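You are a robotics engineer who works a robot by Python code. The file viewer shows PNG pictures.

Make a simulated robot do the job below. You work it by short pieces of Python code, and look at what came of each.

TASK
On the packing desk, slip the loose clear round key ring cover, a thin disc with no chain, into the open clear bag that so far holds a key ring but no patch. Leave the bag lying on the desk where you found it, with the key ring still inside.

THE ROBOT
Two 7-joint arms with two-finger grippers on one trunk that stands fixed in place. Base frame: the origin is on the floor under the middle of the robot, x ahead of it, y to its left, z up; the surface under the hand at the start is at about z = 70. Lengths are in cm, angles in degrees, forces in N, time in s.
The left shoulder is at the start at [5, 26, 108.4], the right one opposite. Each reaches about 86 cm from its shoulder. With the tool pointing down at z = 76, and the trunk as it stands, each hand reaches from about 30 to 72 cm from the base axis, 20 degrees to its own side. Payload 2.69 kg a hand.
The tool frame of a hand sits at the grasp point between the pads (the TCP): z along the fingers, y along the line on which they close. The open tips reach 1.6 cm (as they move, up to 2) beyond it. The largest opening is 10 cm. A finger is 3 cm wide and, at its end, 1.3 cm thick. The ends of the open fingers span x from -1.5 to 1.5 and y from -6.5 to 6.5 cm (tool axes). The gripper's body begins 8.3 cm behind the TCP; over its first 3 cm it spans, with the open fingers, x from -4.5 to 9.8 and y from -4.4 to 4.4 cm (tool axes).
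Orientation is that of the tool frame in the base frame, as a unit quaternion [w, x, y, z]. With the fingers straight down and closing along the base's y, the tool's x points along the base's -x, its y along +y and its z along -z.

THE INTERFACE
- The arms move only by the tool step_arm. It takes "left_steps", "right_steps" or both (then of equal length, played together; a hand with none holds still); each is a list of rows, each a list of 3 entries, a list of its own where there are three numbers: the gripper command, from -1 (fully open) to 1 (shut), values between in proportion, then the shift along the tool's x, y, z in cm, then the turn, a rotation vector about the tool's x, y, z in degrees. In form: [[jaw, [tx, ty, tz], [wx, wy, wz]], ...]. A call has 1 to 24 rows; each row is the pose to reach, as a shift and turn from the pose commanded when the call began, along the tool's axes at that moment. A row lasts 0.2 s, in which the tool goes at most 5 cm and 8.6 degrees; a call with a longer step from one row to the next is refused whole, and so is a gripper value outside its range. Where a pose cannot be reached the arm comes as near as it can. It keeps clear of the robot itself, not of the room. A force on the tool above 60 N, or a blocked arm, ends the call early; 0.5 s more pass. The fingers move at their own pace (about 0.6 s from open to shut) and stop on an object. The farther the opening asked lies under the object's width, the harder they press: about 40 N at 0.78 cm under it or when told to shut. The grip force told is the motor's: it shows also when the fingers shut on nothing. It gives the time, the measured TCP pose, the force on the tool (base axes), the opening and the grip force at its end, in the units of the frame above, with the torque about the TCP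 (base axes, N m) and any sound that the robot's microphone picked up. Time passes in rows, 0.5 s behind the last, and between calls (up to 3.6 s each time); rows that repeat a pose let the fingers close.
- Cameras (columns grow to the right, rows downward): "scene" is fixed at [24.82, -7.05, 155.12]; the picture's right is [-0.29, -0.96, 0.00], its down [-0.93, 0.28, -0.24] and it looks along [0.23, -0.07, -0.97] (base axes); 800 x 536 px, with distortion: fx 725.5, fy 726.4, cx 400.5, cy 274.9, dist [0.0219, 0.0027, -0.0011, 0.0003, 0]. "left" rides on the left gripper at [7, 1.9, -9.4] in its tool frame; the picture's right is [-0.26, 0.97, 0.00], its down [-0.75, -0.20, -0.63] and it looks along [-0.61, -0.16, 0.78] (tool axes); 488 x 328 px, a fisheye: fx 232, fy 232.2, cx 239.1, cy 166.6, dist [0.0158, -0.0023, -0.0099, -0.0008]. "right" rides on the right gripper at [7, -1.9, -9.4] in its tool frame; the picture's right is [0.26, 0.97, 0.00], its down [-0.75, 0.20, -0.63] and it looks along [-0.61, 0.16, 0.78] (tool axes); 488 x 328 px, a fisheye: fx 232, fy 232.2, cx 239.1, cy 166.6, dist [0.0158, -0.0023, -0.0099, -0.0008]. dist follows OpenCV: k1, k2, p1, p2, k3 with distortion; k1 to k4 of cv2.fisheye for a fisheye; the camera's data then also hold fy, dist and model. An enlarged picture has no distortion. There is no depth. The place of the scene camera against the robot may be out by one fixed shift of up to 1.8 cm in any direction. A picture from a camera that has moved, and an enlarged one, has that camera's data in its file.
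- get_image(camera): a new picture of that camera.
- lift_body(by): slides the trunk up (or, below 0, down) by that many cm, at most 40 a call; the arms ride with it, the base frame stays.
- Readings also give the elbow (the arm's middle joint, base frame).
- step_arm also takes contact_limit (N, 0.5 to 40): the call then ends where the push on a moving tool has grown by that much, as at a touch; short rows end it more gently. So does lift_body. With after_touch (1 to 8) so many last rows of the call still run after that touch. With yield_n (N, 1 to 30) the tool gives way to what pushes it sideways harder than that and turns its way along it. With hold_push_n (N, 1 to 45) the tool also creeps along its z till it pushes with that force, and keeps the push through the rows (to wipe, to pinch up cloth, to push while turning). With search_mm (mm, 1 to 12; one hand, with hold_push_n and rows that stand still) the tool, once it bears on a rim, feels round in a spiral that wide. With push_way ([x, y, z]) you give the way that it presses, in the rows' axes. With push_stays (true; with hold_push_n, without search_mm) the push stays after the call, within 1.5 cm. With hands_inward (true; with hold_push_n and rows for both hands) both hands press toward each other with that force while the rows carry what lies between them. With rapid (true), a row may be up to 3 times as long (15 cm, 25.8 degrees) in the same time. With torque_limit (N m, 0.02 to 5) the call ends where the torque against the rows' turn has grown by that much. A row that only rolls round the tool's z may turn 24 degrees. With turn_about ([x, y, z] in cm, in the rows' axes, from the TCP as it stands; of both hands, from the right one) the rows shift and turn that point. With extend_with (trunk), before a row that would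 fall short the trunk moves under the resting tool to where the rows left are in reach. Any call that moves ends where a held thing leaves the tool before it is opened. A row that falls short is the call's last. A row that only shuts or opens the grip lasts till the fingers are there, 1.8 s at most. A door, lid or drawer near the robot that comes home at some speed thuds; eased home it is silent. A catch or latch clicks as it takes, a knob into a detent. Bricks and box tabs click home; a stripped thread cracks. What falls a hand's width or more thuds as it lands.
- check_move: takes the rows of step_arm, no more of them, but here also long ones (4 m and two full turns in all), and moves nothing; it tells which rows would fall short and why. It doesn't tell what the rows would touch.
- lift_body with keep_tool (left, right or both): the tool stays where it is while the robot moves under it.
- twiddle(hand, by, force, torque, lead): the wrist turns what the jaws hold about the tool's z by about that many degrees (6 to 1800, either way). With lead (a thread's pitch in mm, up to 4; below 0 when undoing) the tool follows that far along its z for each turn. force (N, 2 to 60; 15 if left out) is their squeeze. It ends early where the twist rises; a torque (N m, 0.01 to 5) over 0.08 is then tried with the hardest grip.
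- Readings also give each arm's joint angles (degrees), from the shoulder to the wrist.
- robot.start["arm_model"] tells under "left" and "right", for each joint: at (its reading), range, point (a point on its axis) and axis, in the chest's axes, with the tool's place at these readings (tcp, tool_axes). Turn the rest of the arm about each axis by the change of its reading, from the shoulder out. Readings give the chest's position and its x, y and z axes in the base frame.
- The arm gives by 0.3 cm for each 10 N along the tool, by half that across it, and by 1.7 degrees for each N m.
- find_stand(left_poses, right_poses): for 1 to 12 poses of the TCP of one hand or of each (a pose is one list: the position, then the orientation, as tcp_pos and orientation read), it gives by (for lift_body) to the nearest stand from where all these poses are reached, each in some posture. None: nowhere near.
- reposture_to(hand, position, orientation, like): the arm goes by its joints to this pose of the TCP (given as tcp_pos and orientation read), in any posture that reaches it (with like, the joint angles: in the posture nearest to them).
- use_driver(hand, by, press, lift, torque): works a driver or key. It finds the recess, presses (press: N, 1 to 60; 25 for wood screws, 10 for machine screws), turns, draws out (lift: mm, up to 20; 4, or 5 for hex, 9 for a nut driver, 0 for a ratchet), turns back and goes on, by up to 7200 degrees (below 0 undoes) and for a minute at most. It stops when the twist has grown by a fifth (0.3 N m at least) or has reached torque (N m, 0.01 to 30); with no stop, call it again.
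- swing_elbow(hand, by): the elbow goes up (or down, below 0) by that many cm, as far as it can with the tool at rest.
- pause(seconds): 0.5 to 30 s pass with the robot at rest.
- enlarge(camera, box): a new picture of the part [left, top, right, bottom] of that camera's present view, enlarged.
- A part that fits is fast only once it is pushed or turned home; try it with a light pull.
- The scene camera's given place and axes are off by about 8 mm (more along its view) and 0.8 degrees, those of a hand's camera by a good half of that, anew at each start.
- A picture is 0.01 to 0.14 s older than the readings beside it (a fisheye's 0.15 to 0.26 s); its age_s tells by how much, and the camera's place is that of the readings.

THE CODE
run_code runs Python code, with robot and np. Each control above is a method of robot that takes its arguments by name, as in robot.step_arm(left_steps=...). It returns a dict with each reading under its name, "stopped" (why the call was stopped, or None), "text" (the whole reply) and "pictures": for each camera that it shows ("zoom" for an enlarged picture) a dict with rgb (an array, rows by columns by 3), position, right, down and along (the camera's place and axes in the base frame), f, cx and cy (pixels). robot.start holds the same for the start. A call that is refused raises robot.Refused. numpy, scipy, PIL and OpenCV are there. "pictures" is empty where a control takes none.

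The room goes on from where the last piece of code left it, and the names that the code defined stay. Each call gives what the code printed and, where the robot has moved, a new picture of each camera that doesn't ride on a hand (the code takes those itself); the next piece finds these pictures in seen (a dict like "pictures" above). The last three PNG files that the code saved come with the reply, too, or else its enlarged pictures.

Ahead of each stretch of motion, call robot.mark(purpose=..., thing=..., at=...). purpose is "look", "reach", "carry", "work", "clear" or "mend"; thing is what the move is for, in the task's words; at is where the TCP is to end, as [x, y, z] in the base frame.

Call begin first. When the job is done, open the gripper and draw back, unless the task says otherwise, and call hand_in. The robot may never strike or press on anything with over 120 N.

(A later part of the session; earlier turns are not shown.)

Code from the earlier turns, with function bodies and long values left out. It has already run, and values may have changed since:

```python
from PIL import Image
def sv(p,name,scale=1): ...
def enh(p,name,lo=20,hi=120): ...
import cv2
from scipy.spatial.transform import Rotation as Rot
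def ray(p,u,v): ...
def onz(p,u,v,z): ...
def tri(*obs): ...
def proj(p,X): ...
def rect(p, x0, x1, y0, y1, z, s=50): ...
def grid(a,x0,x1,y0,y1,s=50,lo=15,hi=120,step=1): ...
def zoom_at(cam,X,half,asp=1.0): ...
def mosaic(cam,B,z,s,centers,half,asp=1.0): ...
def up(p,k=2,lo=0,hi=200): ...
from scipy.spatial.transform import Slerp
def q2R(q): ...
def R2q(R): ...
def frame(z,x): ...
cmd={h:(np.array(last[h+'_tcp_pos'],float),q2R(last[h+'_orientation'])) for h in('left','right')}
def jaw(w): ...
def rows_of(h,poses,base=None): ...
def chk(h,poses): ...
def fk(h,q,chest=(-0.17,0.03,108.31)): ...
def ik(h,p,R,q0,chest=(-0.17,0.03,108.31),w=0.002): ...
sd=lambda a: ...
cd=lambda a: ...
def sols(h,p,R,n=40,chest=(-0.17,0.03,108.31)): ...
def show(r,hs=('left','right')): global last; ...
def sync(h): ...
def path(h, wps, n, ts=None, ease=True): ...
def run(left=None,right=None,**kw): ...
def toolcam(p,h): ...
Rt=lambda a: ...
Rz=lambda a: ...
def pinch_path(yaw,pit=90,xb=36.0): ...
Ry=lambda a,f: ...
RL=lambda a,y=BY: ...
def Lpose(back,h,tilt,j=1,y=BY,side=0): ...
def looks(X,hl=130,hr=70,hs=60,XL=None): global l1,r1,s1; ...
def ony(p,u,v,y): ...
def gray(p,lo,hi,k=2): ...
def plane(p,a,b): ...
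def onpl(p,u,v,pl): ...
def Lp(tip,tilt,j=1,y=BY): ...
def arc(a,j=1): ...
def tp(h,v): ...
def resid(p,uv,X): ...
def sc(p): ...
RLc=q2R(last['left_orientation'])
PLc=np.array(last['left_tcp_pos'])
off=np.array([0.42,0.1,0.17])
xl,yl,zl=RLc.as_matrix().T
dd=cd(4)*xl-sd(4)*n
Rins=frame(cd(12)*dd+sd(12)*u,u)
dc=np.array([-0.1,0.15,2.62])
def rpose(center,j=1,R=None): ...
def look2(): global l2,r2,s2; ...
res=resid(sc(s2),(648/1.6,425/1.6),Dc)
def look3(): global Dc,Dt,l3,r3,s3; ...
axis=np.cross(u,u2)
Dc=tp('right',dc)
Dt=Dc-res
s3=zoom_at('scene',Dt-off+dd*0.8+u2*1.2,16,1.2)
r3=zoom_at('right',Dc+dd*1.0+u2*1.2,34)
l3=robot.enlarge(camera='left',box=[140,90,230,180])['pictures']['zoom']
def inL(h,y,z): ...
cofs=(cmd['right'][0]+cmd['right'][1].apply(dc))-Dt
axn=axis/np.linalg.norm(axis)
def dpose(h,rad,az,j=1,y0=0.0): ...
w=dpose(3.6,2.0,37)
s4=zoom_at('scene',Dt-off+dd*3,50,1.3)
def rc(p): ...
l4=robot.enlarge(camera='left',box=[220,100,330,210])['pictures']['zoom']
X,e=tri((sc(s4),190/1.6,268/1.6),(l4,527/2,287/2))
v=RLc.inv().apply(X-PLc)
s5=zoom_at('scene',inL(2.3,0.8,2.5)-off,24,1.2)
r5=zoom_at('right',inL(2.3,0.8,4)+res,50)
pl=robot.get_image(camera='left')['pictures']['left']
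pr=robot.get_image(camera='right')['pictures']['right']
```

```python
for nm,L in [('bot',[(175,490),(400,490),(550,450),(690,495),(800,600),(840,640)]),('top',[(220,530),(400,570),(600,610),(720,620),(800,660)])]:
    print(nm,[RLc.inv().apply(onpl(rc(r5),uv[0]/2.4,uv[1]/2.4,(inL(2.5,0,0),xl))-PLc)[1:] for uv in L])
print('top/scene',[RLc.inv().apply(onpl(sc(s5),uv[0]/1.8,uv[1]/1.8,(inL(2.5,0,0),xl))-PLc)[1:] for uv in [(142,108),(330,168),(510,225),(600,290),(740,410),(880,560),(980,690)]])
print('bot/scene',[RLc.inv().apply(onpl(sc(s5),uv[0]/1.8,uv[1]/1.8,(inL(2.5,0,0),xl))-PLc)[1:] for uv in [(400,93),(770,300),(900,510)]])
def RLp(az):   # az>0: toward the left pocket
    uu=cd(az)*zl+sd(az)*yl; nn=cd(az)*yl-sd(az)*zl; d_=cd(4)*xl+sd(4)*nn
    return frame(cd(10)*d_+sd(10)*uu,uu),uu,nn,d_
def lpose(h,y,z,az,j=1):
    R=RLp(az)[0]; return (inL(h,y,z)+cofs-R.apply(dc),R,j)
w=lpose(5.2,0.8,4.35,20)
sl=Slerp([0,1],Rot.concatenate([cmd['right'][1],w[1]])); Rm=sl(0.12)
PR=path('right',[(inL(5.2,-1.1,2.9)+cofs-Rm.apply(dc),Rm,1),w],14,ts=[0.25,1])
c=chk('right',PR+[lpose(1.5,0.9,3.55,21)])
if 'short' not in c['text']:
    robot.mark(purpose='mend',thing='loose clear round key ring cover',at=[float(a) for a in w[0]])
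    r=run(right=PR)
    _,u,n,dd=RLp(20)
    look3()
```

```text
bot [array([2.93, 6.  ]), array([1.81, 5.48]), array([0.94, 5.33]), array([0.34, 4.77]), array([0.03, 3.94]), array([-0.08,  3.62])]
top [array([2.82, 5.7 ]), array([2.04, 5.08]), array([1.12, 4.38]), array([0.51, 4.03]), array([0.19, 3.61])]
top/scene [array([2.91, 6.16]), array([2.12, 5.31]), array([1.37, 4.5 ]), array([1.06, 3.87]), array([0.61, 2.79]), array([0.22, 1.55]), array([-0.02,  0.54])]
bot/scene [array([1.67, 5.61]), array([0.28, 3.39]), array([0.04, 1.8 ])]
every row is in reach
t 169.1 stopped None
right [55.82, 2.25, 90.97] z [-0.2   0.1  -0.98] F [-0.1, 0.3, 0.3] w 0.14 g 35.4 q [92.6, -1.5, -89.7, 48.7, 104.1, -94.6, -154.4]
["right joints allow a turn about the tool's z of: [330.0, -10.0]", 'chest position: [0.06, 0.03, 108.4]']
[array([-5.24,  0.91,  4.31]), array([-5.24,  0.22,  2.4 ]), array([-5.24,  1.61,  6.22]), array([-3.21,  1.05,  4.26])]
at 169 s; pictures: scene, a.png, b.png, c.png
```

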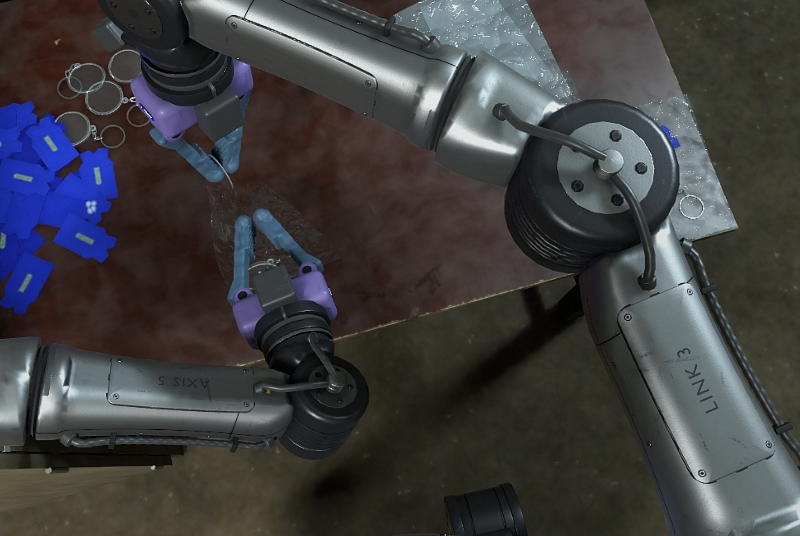

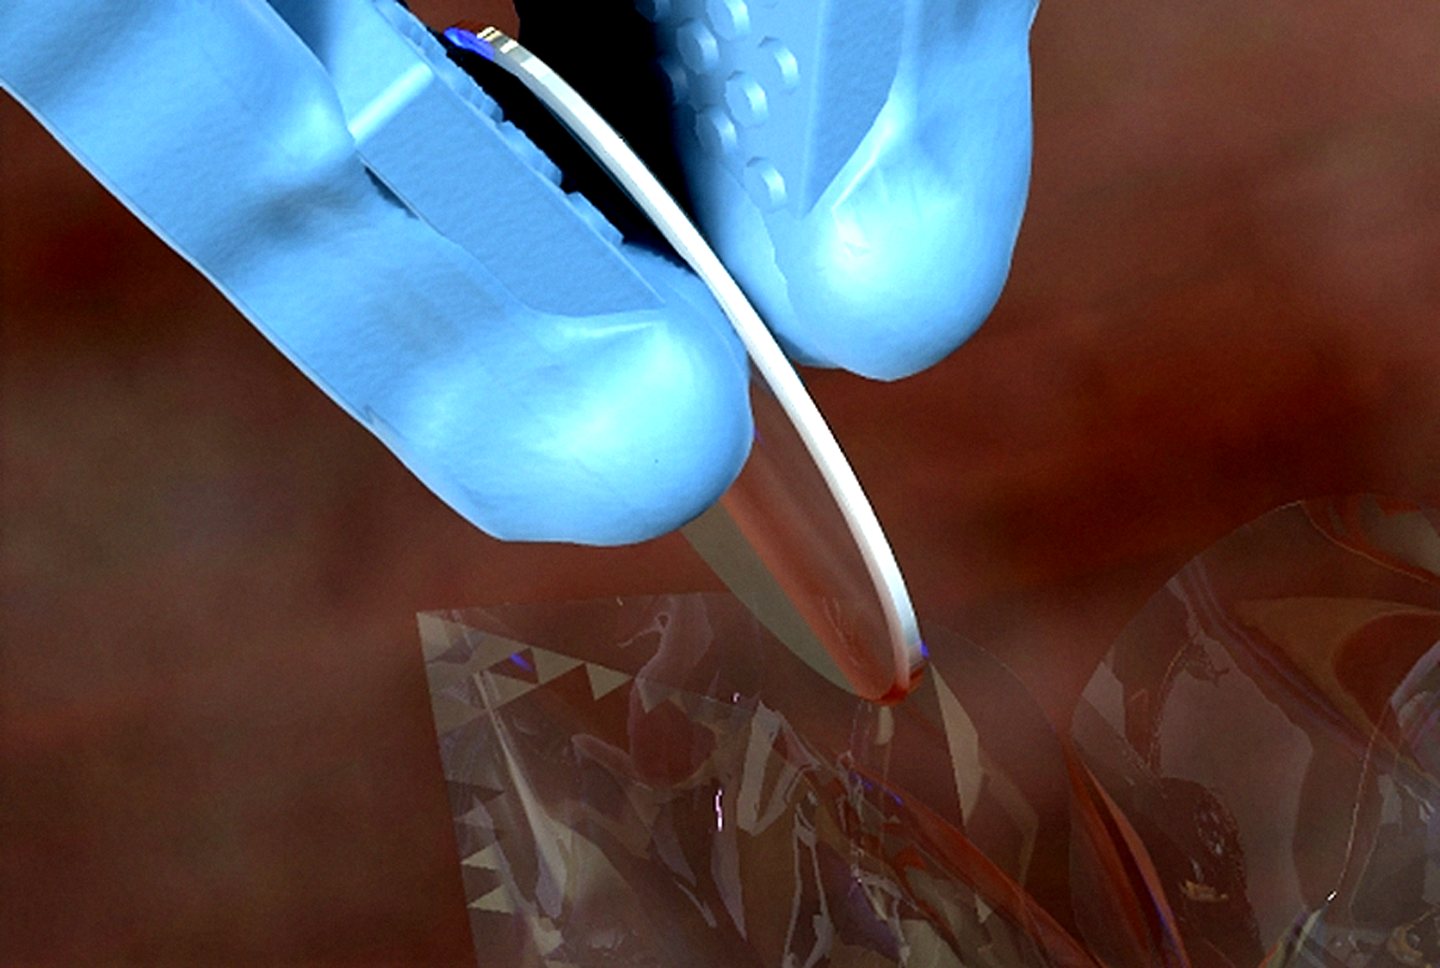

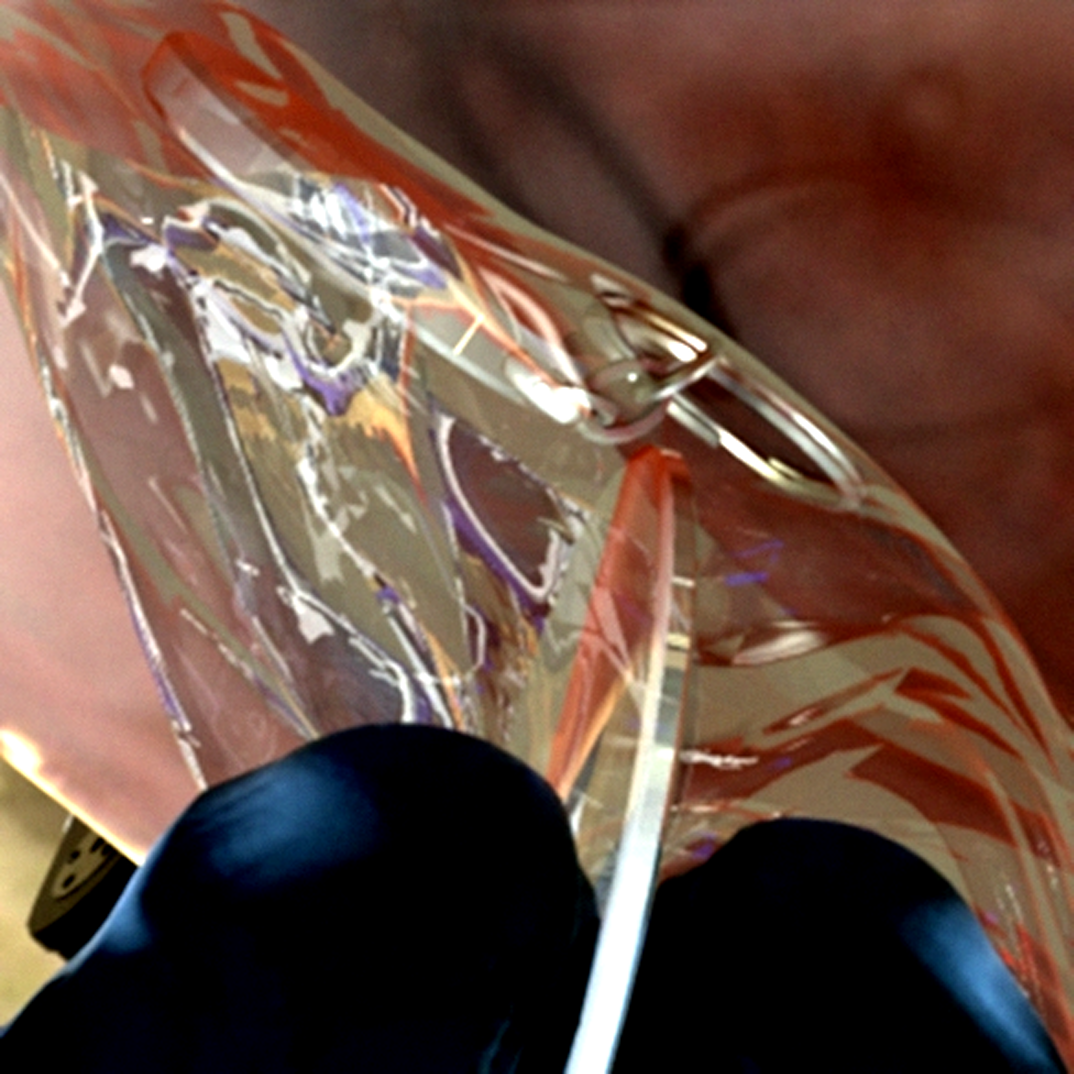

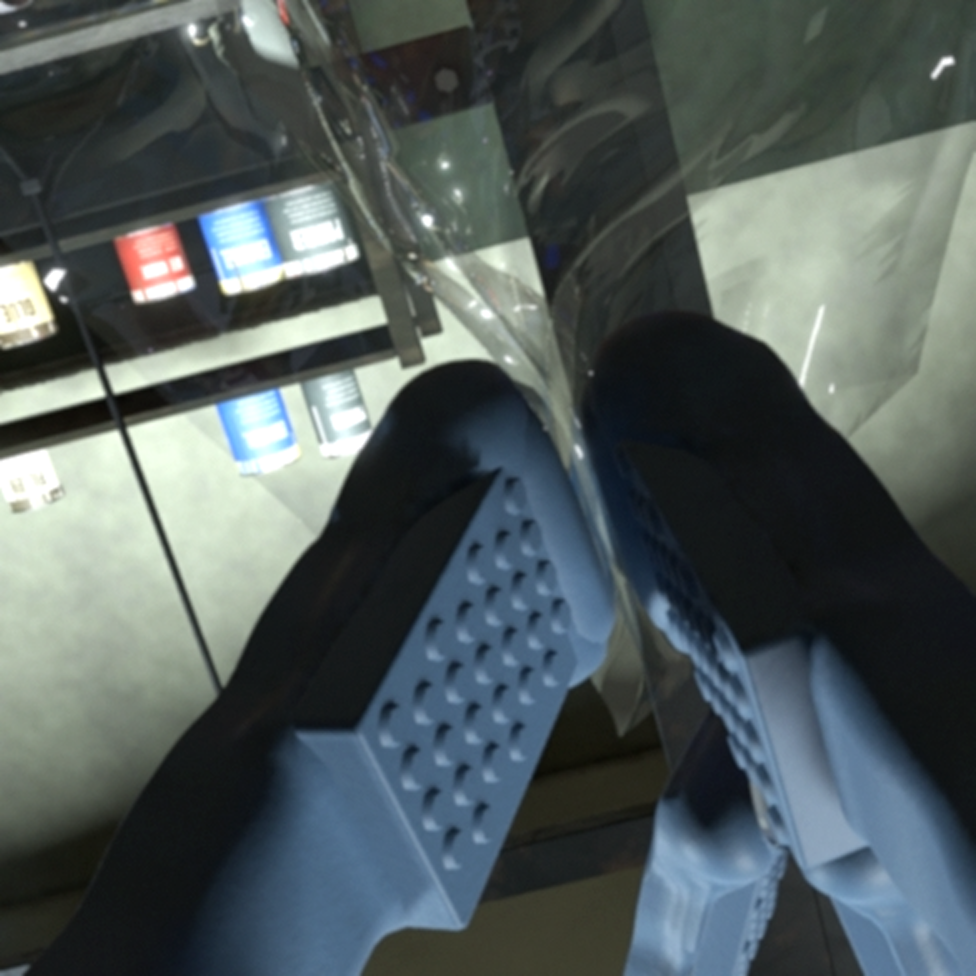

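```python
dres=resid(sc(s3),(680/1.8,364/1.8),Dt); res=res+dres; Dt=Dc-res; print(dres,'centre',RLc.inv().apply(Dt-PLc),'tip',RLc.inv().apply(Dt+2.03*dd-PLc))
cofs=(cmd['right'][0]+cmd['right'][1].apply(dc))-Dt
f=lambda p,k,L,h=2.5:[RLc.inv().apply(onpl(p,uv[0]/k,uv[1]/k,(inL(h,0,0),xl))-PLc)[1:] for uv in L]
print('bot',f(sc(s3),1.8,[(416,611),(680,592),(850,603),(950,635),(1020,690),(1065,750),(1090,880)]))
print('top',f(sc(s3),1.8,[(600,667),(770,708),(850,770),(1000,890),(1080,960)]))
print('bot R',f(rc(r3),2.2,[(20,110),(200,175),(390,190),(520,300),(610,440),(625,560)]))
print('top R',f(rc(r3),2.2,[(110,215),(250,300),(440,410),(580,520)]))
s5=zoom_at('scene',inL(2.8,0.8,3.2)-off,28,1.2); im=up(s5,1.8,22,85).copy()
for q in (proj(sc(s5),[Dt+dd*(2.03+t) for t in (0,.35,.7,1.05)])*1.8).astype(int): cv2.circle(im,tuple(map(int,q)),3,(0,255,0),-1)
Image.fromarray(im).save('a.png')
r5=zoom_at('right',Dc+dd*2.5+u*0.8+n*0.6,40); im=up(r5,2.4,20,170).copy()
for L,col in [([(416,611),(680,592),(850,603),(950,635),(1020,690),(1065,750),(1090,880)],(0,255,255)),([(600,667),(770,708),(850,770),(1000,890),(1080,960)],(255,255,0))]:
    for y,z in f(sc(s3),1.8,L): cv2.circle(im,tuple(map(int,proj(rc(r5),inL(2.5,y,z))[0]*2.4)),4,col,-1)
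for q in (proj(rc(r5),[Dt+dd*(2.03+t) for t in (0,.35,.7,1.05)])*2.4).astype(int): cv2.circle(im,tuple(map(int,q)),3,(0,255,0),-1)
Image.fromarray(im).save('b.png')
```

```text
[-0.09  0.02 -0.04] centre [-5.3   0.89  4.38] tip [-3.27  1.02  4.33]
bot [array([2.98, 6.11]), array([1.6 , 5.52]), array([0.75, 4.98]), array([0.3 , 4.49]), array([0.05, 3.94]), array([-0.06,  3.42]), array([0.05, 2.49])]
top [array([2.14, 5.23]), array([1.35, 4.49]), array([1.06, 3.86]), array([0.52, 2.66]), array([0.25, 1.99])]
bot R [array([4.48, 5.29]), array([3.66, 5.51]), array([2.92, 5.95]), array([2.15, 5.89]), array([1.44, 5.61]), array([1.05, 5.19])]
top R [array([3.91, 5.13]), array([3.18, 5.18]), array([2.18, 5.27]), array([1.34, 5.22])]
at 169 s; pictures: a.png, b.png
```

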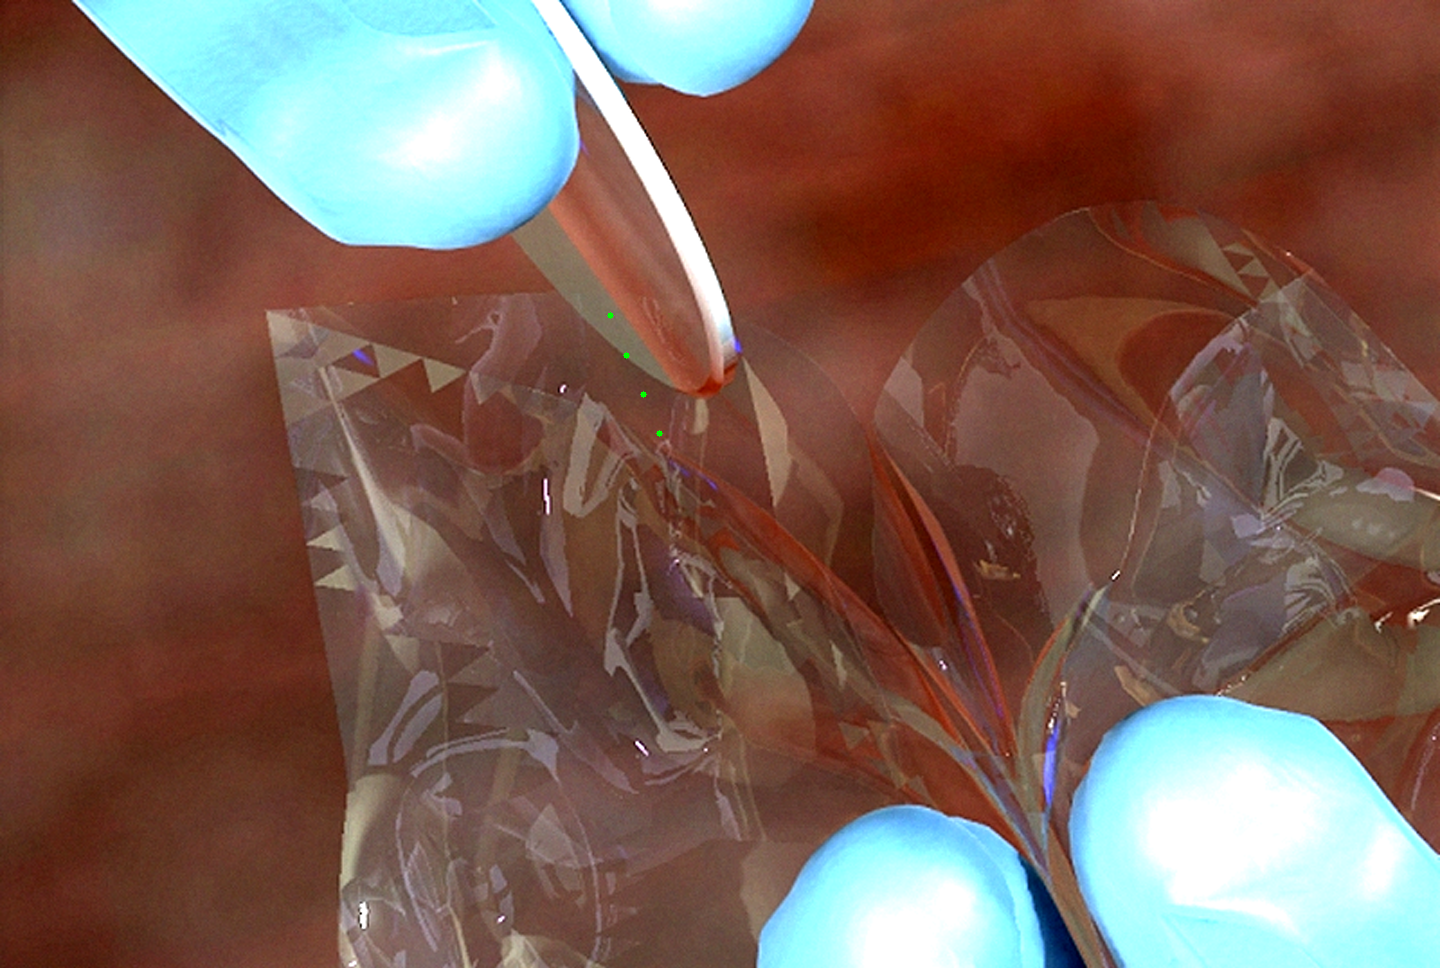

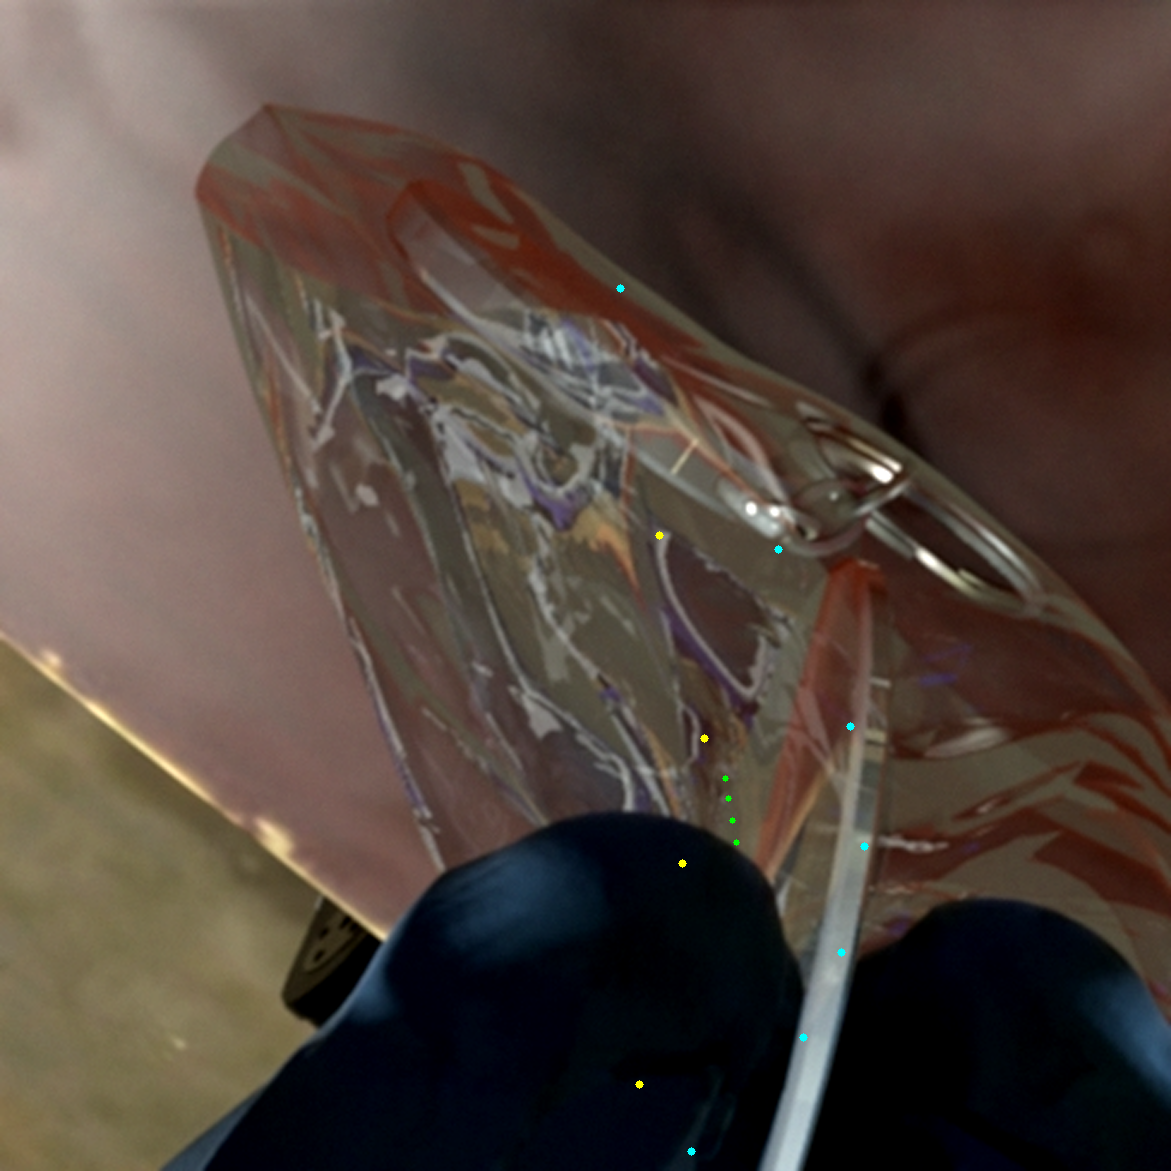

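```python
robot.mark(purpose='work',thing='loose clear round key ring cover',at=[float(a) for a in lpose(1.7,1.0,3.5,24)[0]])
r=run(right=path('right',[lpose(4.85,0.48,4.15,21),lpose(4.2,0.52,3.95,22),lpose(3.4,0.8,3.6,23)],9,ts=[0.33,0.62,1]))
_,u,n,dd=RLp(23)
def look4():
    global s3,r3,l3,Dt,Dc
    Dc=tp('right',dc); Dt=Dc-res; print([RLc.inv().apply(t-PLc) for t in (Dt,Dt-2.03*u,Dt+2.03*u,Dt+2.03*dd)])
    s3=zoom_at('scene',inL(2.3,0.8,3.2)-off,30,1.2); Image.fromarray(up(s3,1.8,22,100)).save('a.png')
    r3=zoom_at('right',Dc+dd*1.0+u*1.2,36); Image.fromarray(up(r3,2.2,20,150)).save('b.png')
    l3=robot.enlarge(camera='left',box=[210,90,330,210])['pictures']['zoom']; Image.fromarray(up(l3,2,0,230)).save('c.png')
look4()
```

```text
t 171.3 stopped None
right [54.6, 1.83, 89.4] z [-0.21  0.1  -0.97] F [0.4, -0.2, 0.3] w 0.14 g 35.3 q [90.8, 1.1, -89.5, 54.3, 103.3, -93.3, -154.3]
["right joints allow a turn about the tool's z of: [340.0, -10.0]", 'chest position: [0.07, 0.02, 108.41]']
[array([-3.4 ,  0.62,  3.67]), array([-3.4 , -0.17,  1.81]), array([-3.4 ,  1.42,  5.54]), array([-1.38,  0.75,  3.62])]
at 171 s; pictures: scene, a.png, b.png, c.png
```

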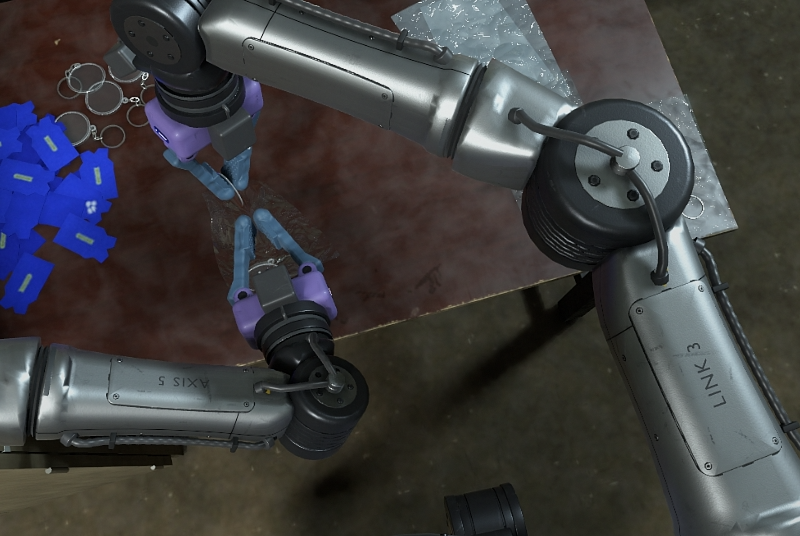

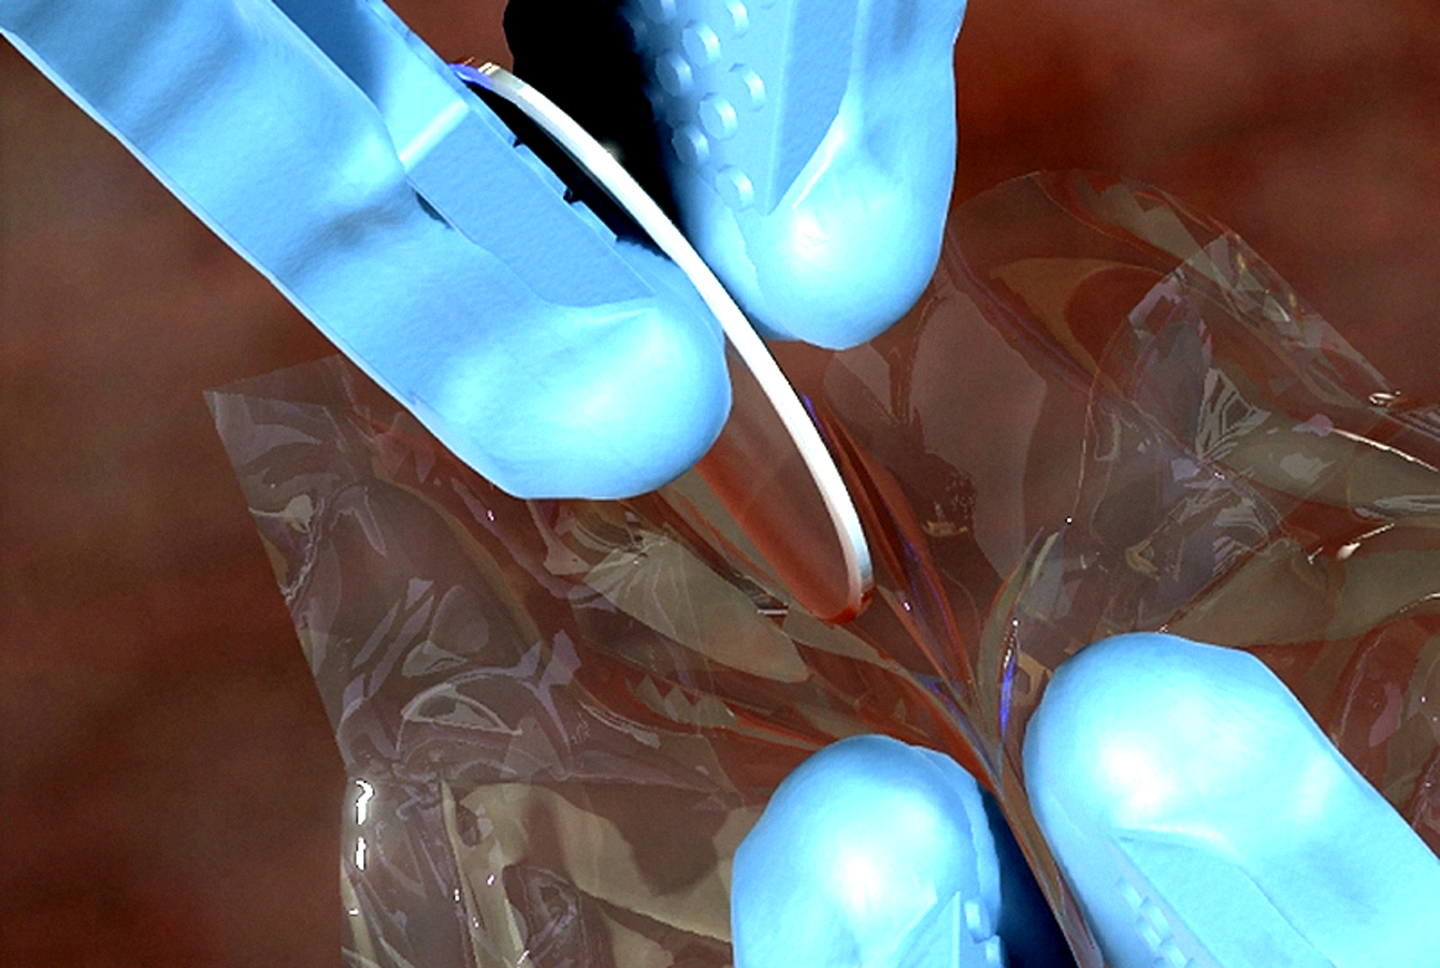

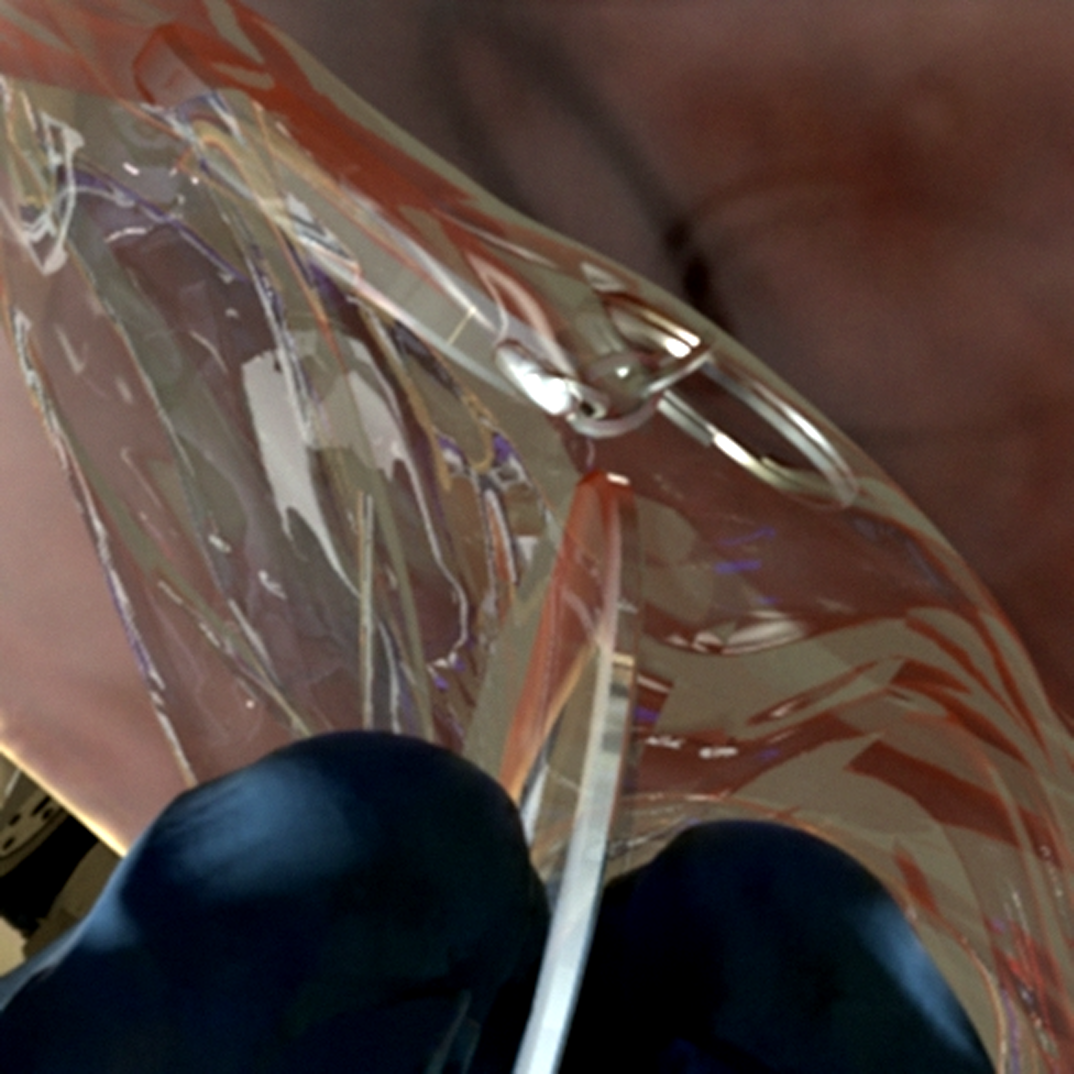

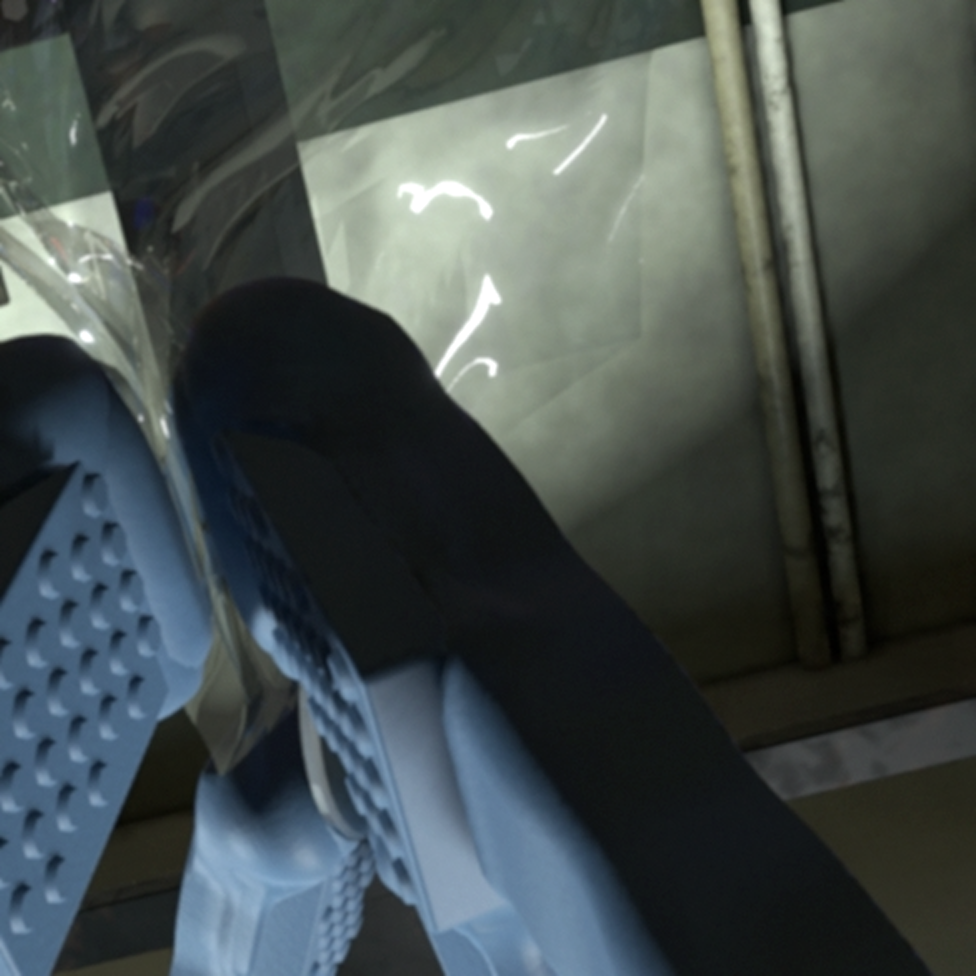

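```python
dres=resid(sc(s3),(657/1.8,343/1.8),Dt); print(dres)
im=np.repeat(gray(s3,30,75,1.8)[...,None],3,2).copy()
for a in range(-180,181,30):
    q=(proj(sc(s3),Dt+2.03*(cd(a)*dd+sd(a)*u))[0]*1.8).astype(int); cv2.circle(im,tuple(map(int,q)),3,(0,200,0),-1); cv2.putText(im,str(a),tuple(map(int,q+[5,0])),0,0.5,(0,200,0),1)
for h in (0.9,1.5,2.4):
    q=(proj(sc(s3),inL(h,0,1.2))[0]*1.8).astype(int); cv2.circle(im,tuple(map(int,q)),4,(255,0,0),-1)
Image.fromarray(im).save('a.png')
def clahe(p,k=2.2):
    a=cv2.GaussianBlur(p['rgb'],(0,0),0.8); lab=cv2.cvtColor(a,cv2.COLOR_RGB2LAB); lab[...,0]=cv2.createCLAHE(5,(5,5)).apply(lab[...,0])
    return cv2.resize(cv2.cvtColor(lab,cv2.COLOR_LAB2RGB),None,fx=k,fy=k,interpolation=cv2.INTER_CUBIC)
Image.fromarray(clahe(r3)).save('b.png')
X,e=tri((sc(s3),204/1.8,392/1.8),(l3,642/2,338/2)); print('corner',RLc.inv().apply(X-PLc),e,proj(rc(r3),X)*2.2)
```

```text
[ 0.13 -0.14  0.03]
corner [-2.28  3.58  5.6 ] [0.07, 0.07] [[271.01  66.6 ]]
at 171 s; pictures: a.png, b.png
```

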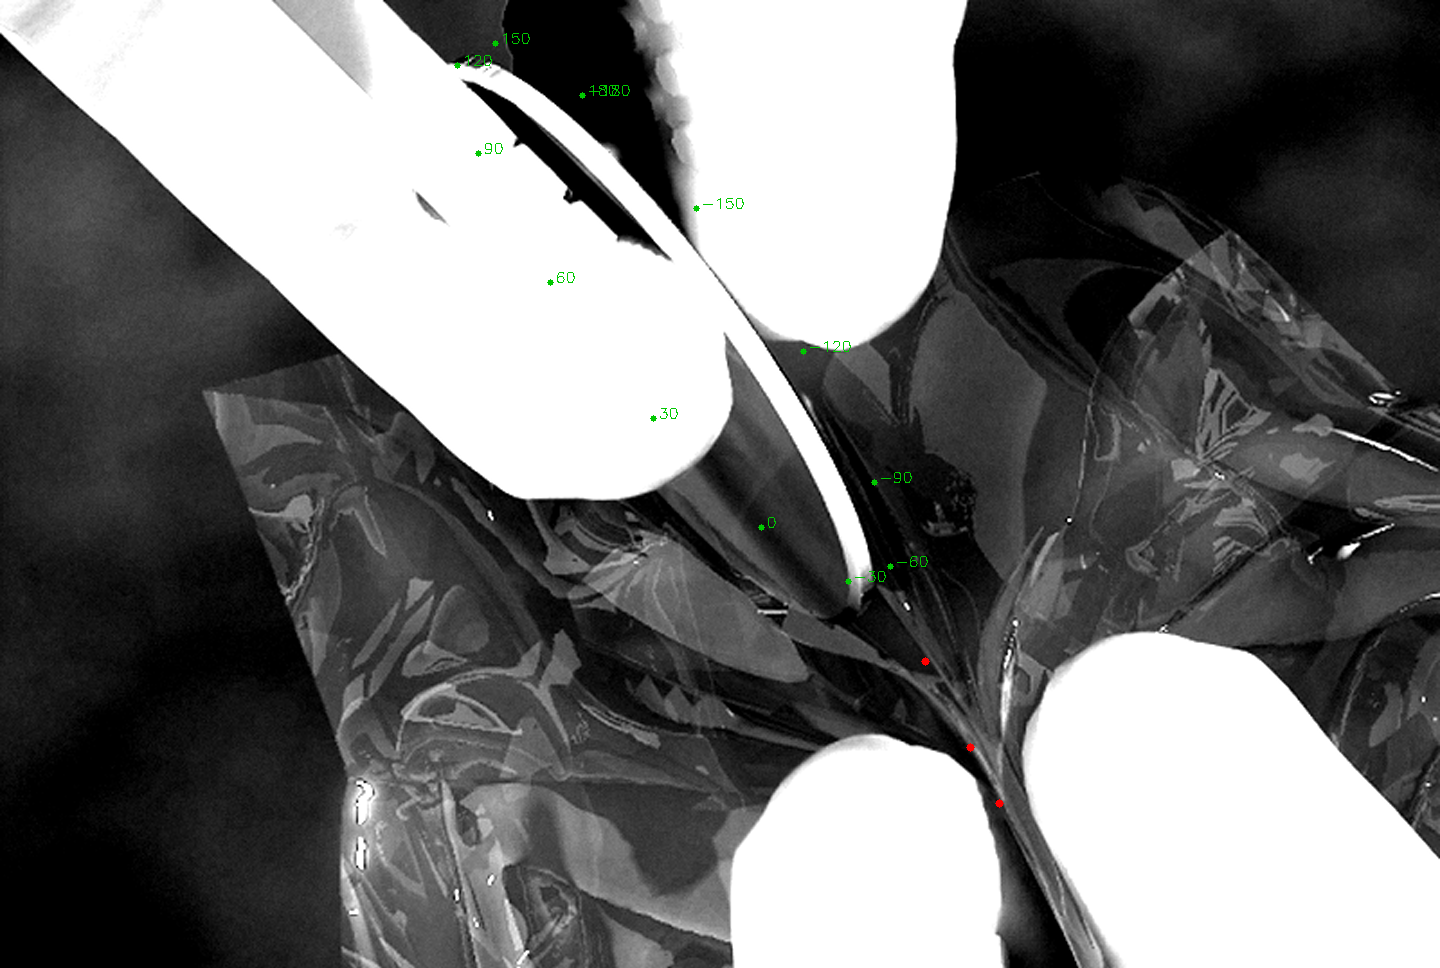

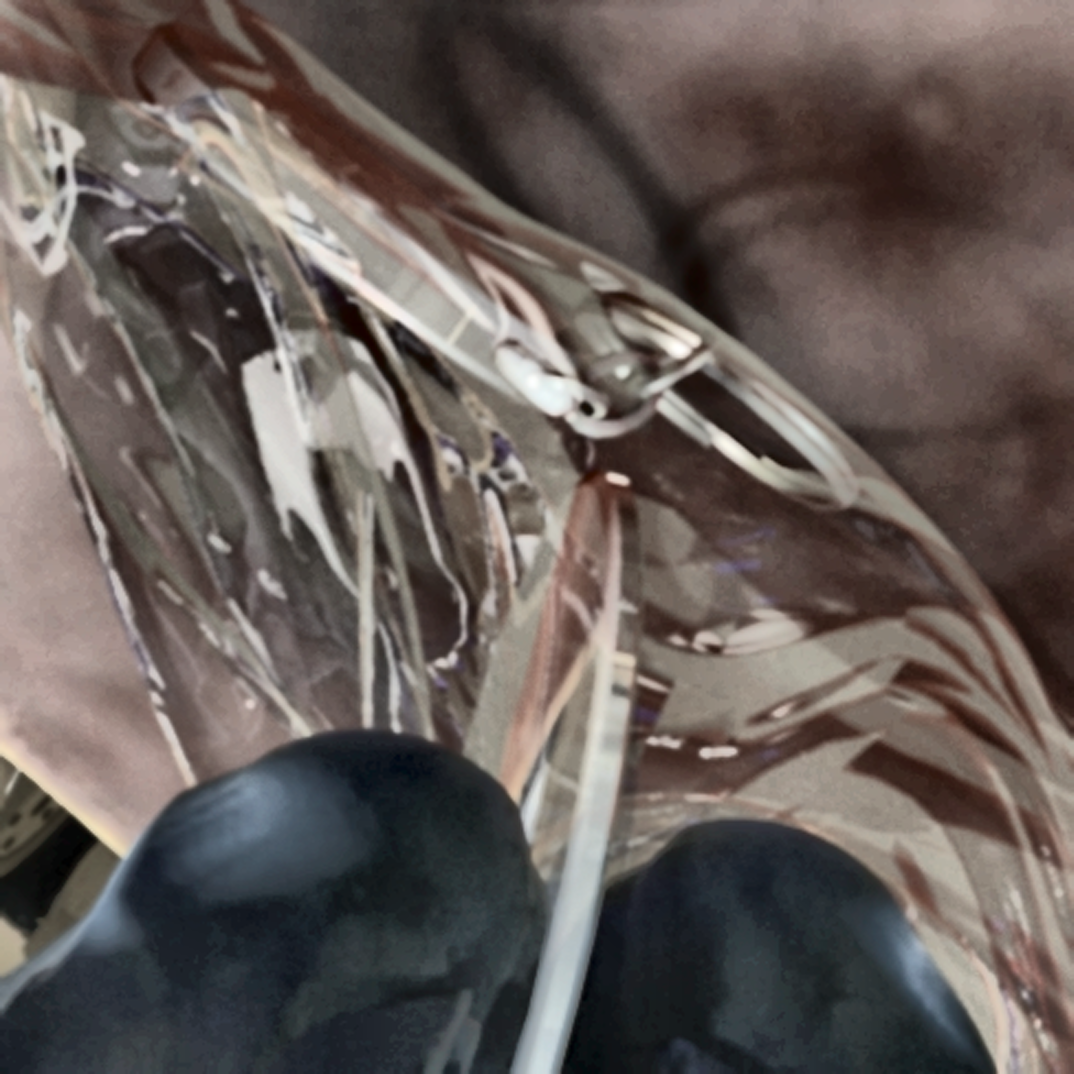

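```python
res=res+np.array([0.1,-0.25,0.02]); Dt=Dc-res; cofs=(cmd['right'][0]+cmd['right'][1].apply(dc))-Dt
r4=zoom_at('right',Dc+dd*1.2+u*1.7,17); im=up(r4,2.4,35,140).copy(); Image.fromarray(im).save('a.png')
for a in range(0,151,15):
    q=(proj(rc(r4),Dt+2.03*(cd(a)*dd+sd(a)*u))[0]*2.4).astype(int); cv2.circle(im,tuple(map(int,q)),3,(0,255,0),-1); cv2.putText(im,str(a),tuple(map(int,q+[5,0])),0,0.5,(0,255,0),1)
for y,z in [(3.58,5.6),(2.7,5.5),(1.6,5.5),(0.75,4.98),(0.3,4.49),(0.05,3.94)]: cv2.circle(im,tuple(map(int,proj(rc(r4),inL(2.45,y,z))[0]*2.4)),5,(0,255,255),-1)
Image.fromarray(im).save('b.png')
l4=robot.enlarge(camera='left',box=[255,110,305,160])['pictures']['zoom']; Image.fromarray(gray(l4,90,230,2)).save('c.png')
print([RLc.inv().apply(t-PLc) for t in (Dt,Dt-2.03*u,Dt+2.03*u,Dt+2.03*dd)], proj(l4,[Dt+2.03*(cd(a)*dd+sd(a)*u) for a in (0,30,60,90)])*2)
```

```text
[array([-3.36,  0.88,  3.62]), array([-3.36,  0.09,  1.75]), array([-3.36,  1.68,  5.48]), array([-1.34,  1.01,  3.56])] [[152.   585.24]
 [233.52 501.59]
 [301.03 543.67]
 [339.87 682.6 ]]
at 171 s; pictures: a.png, b.png, c.png
```

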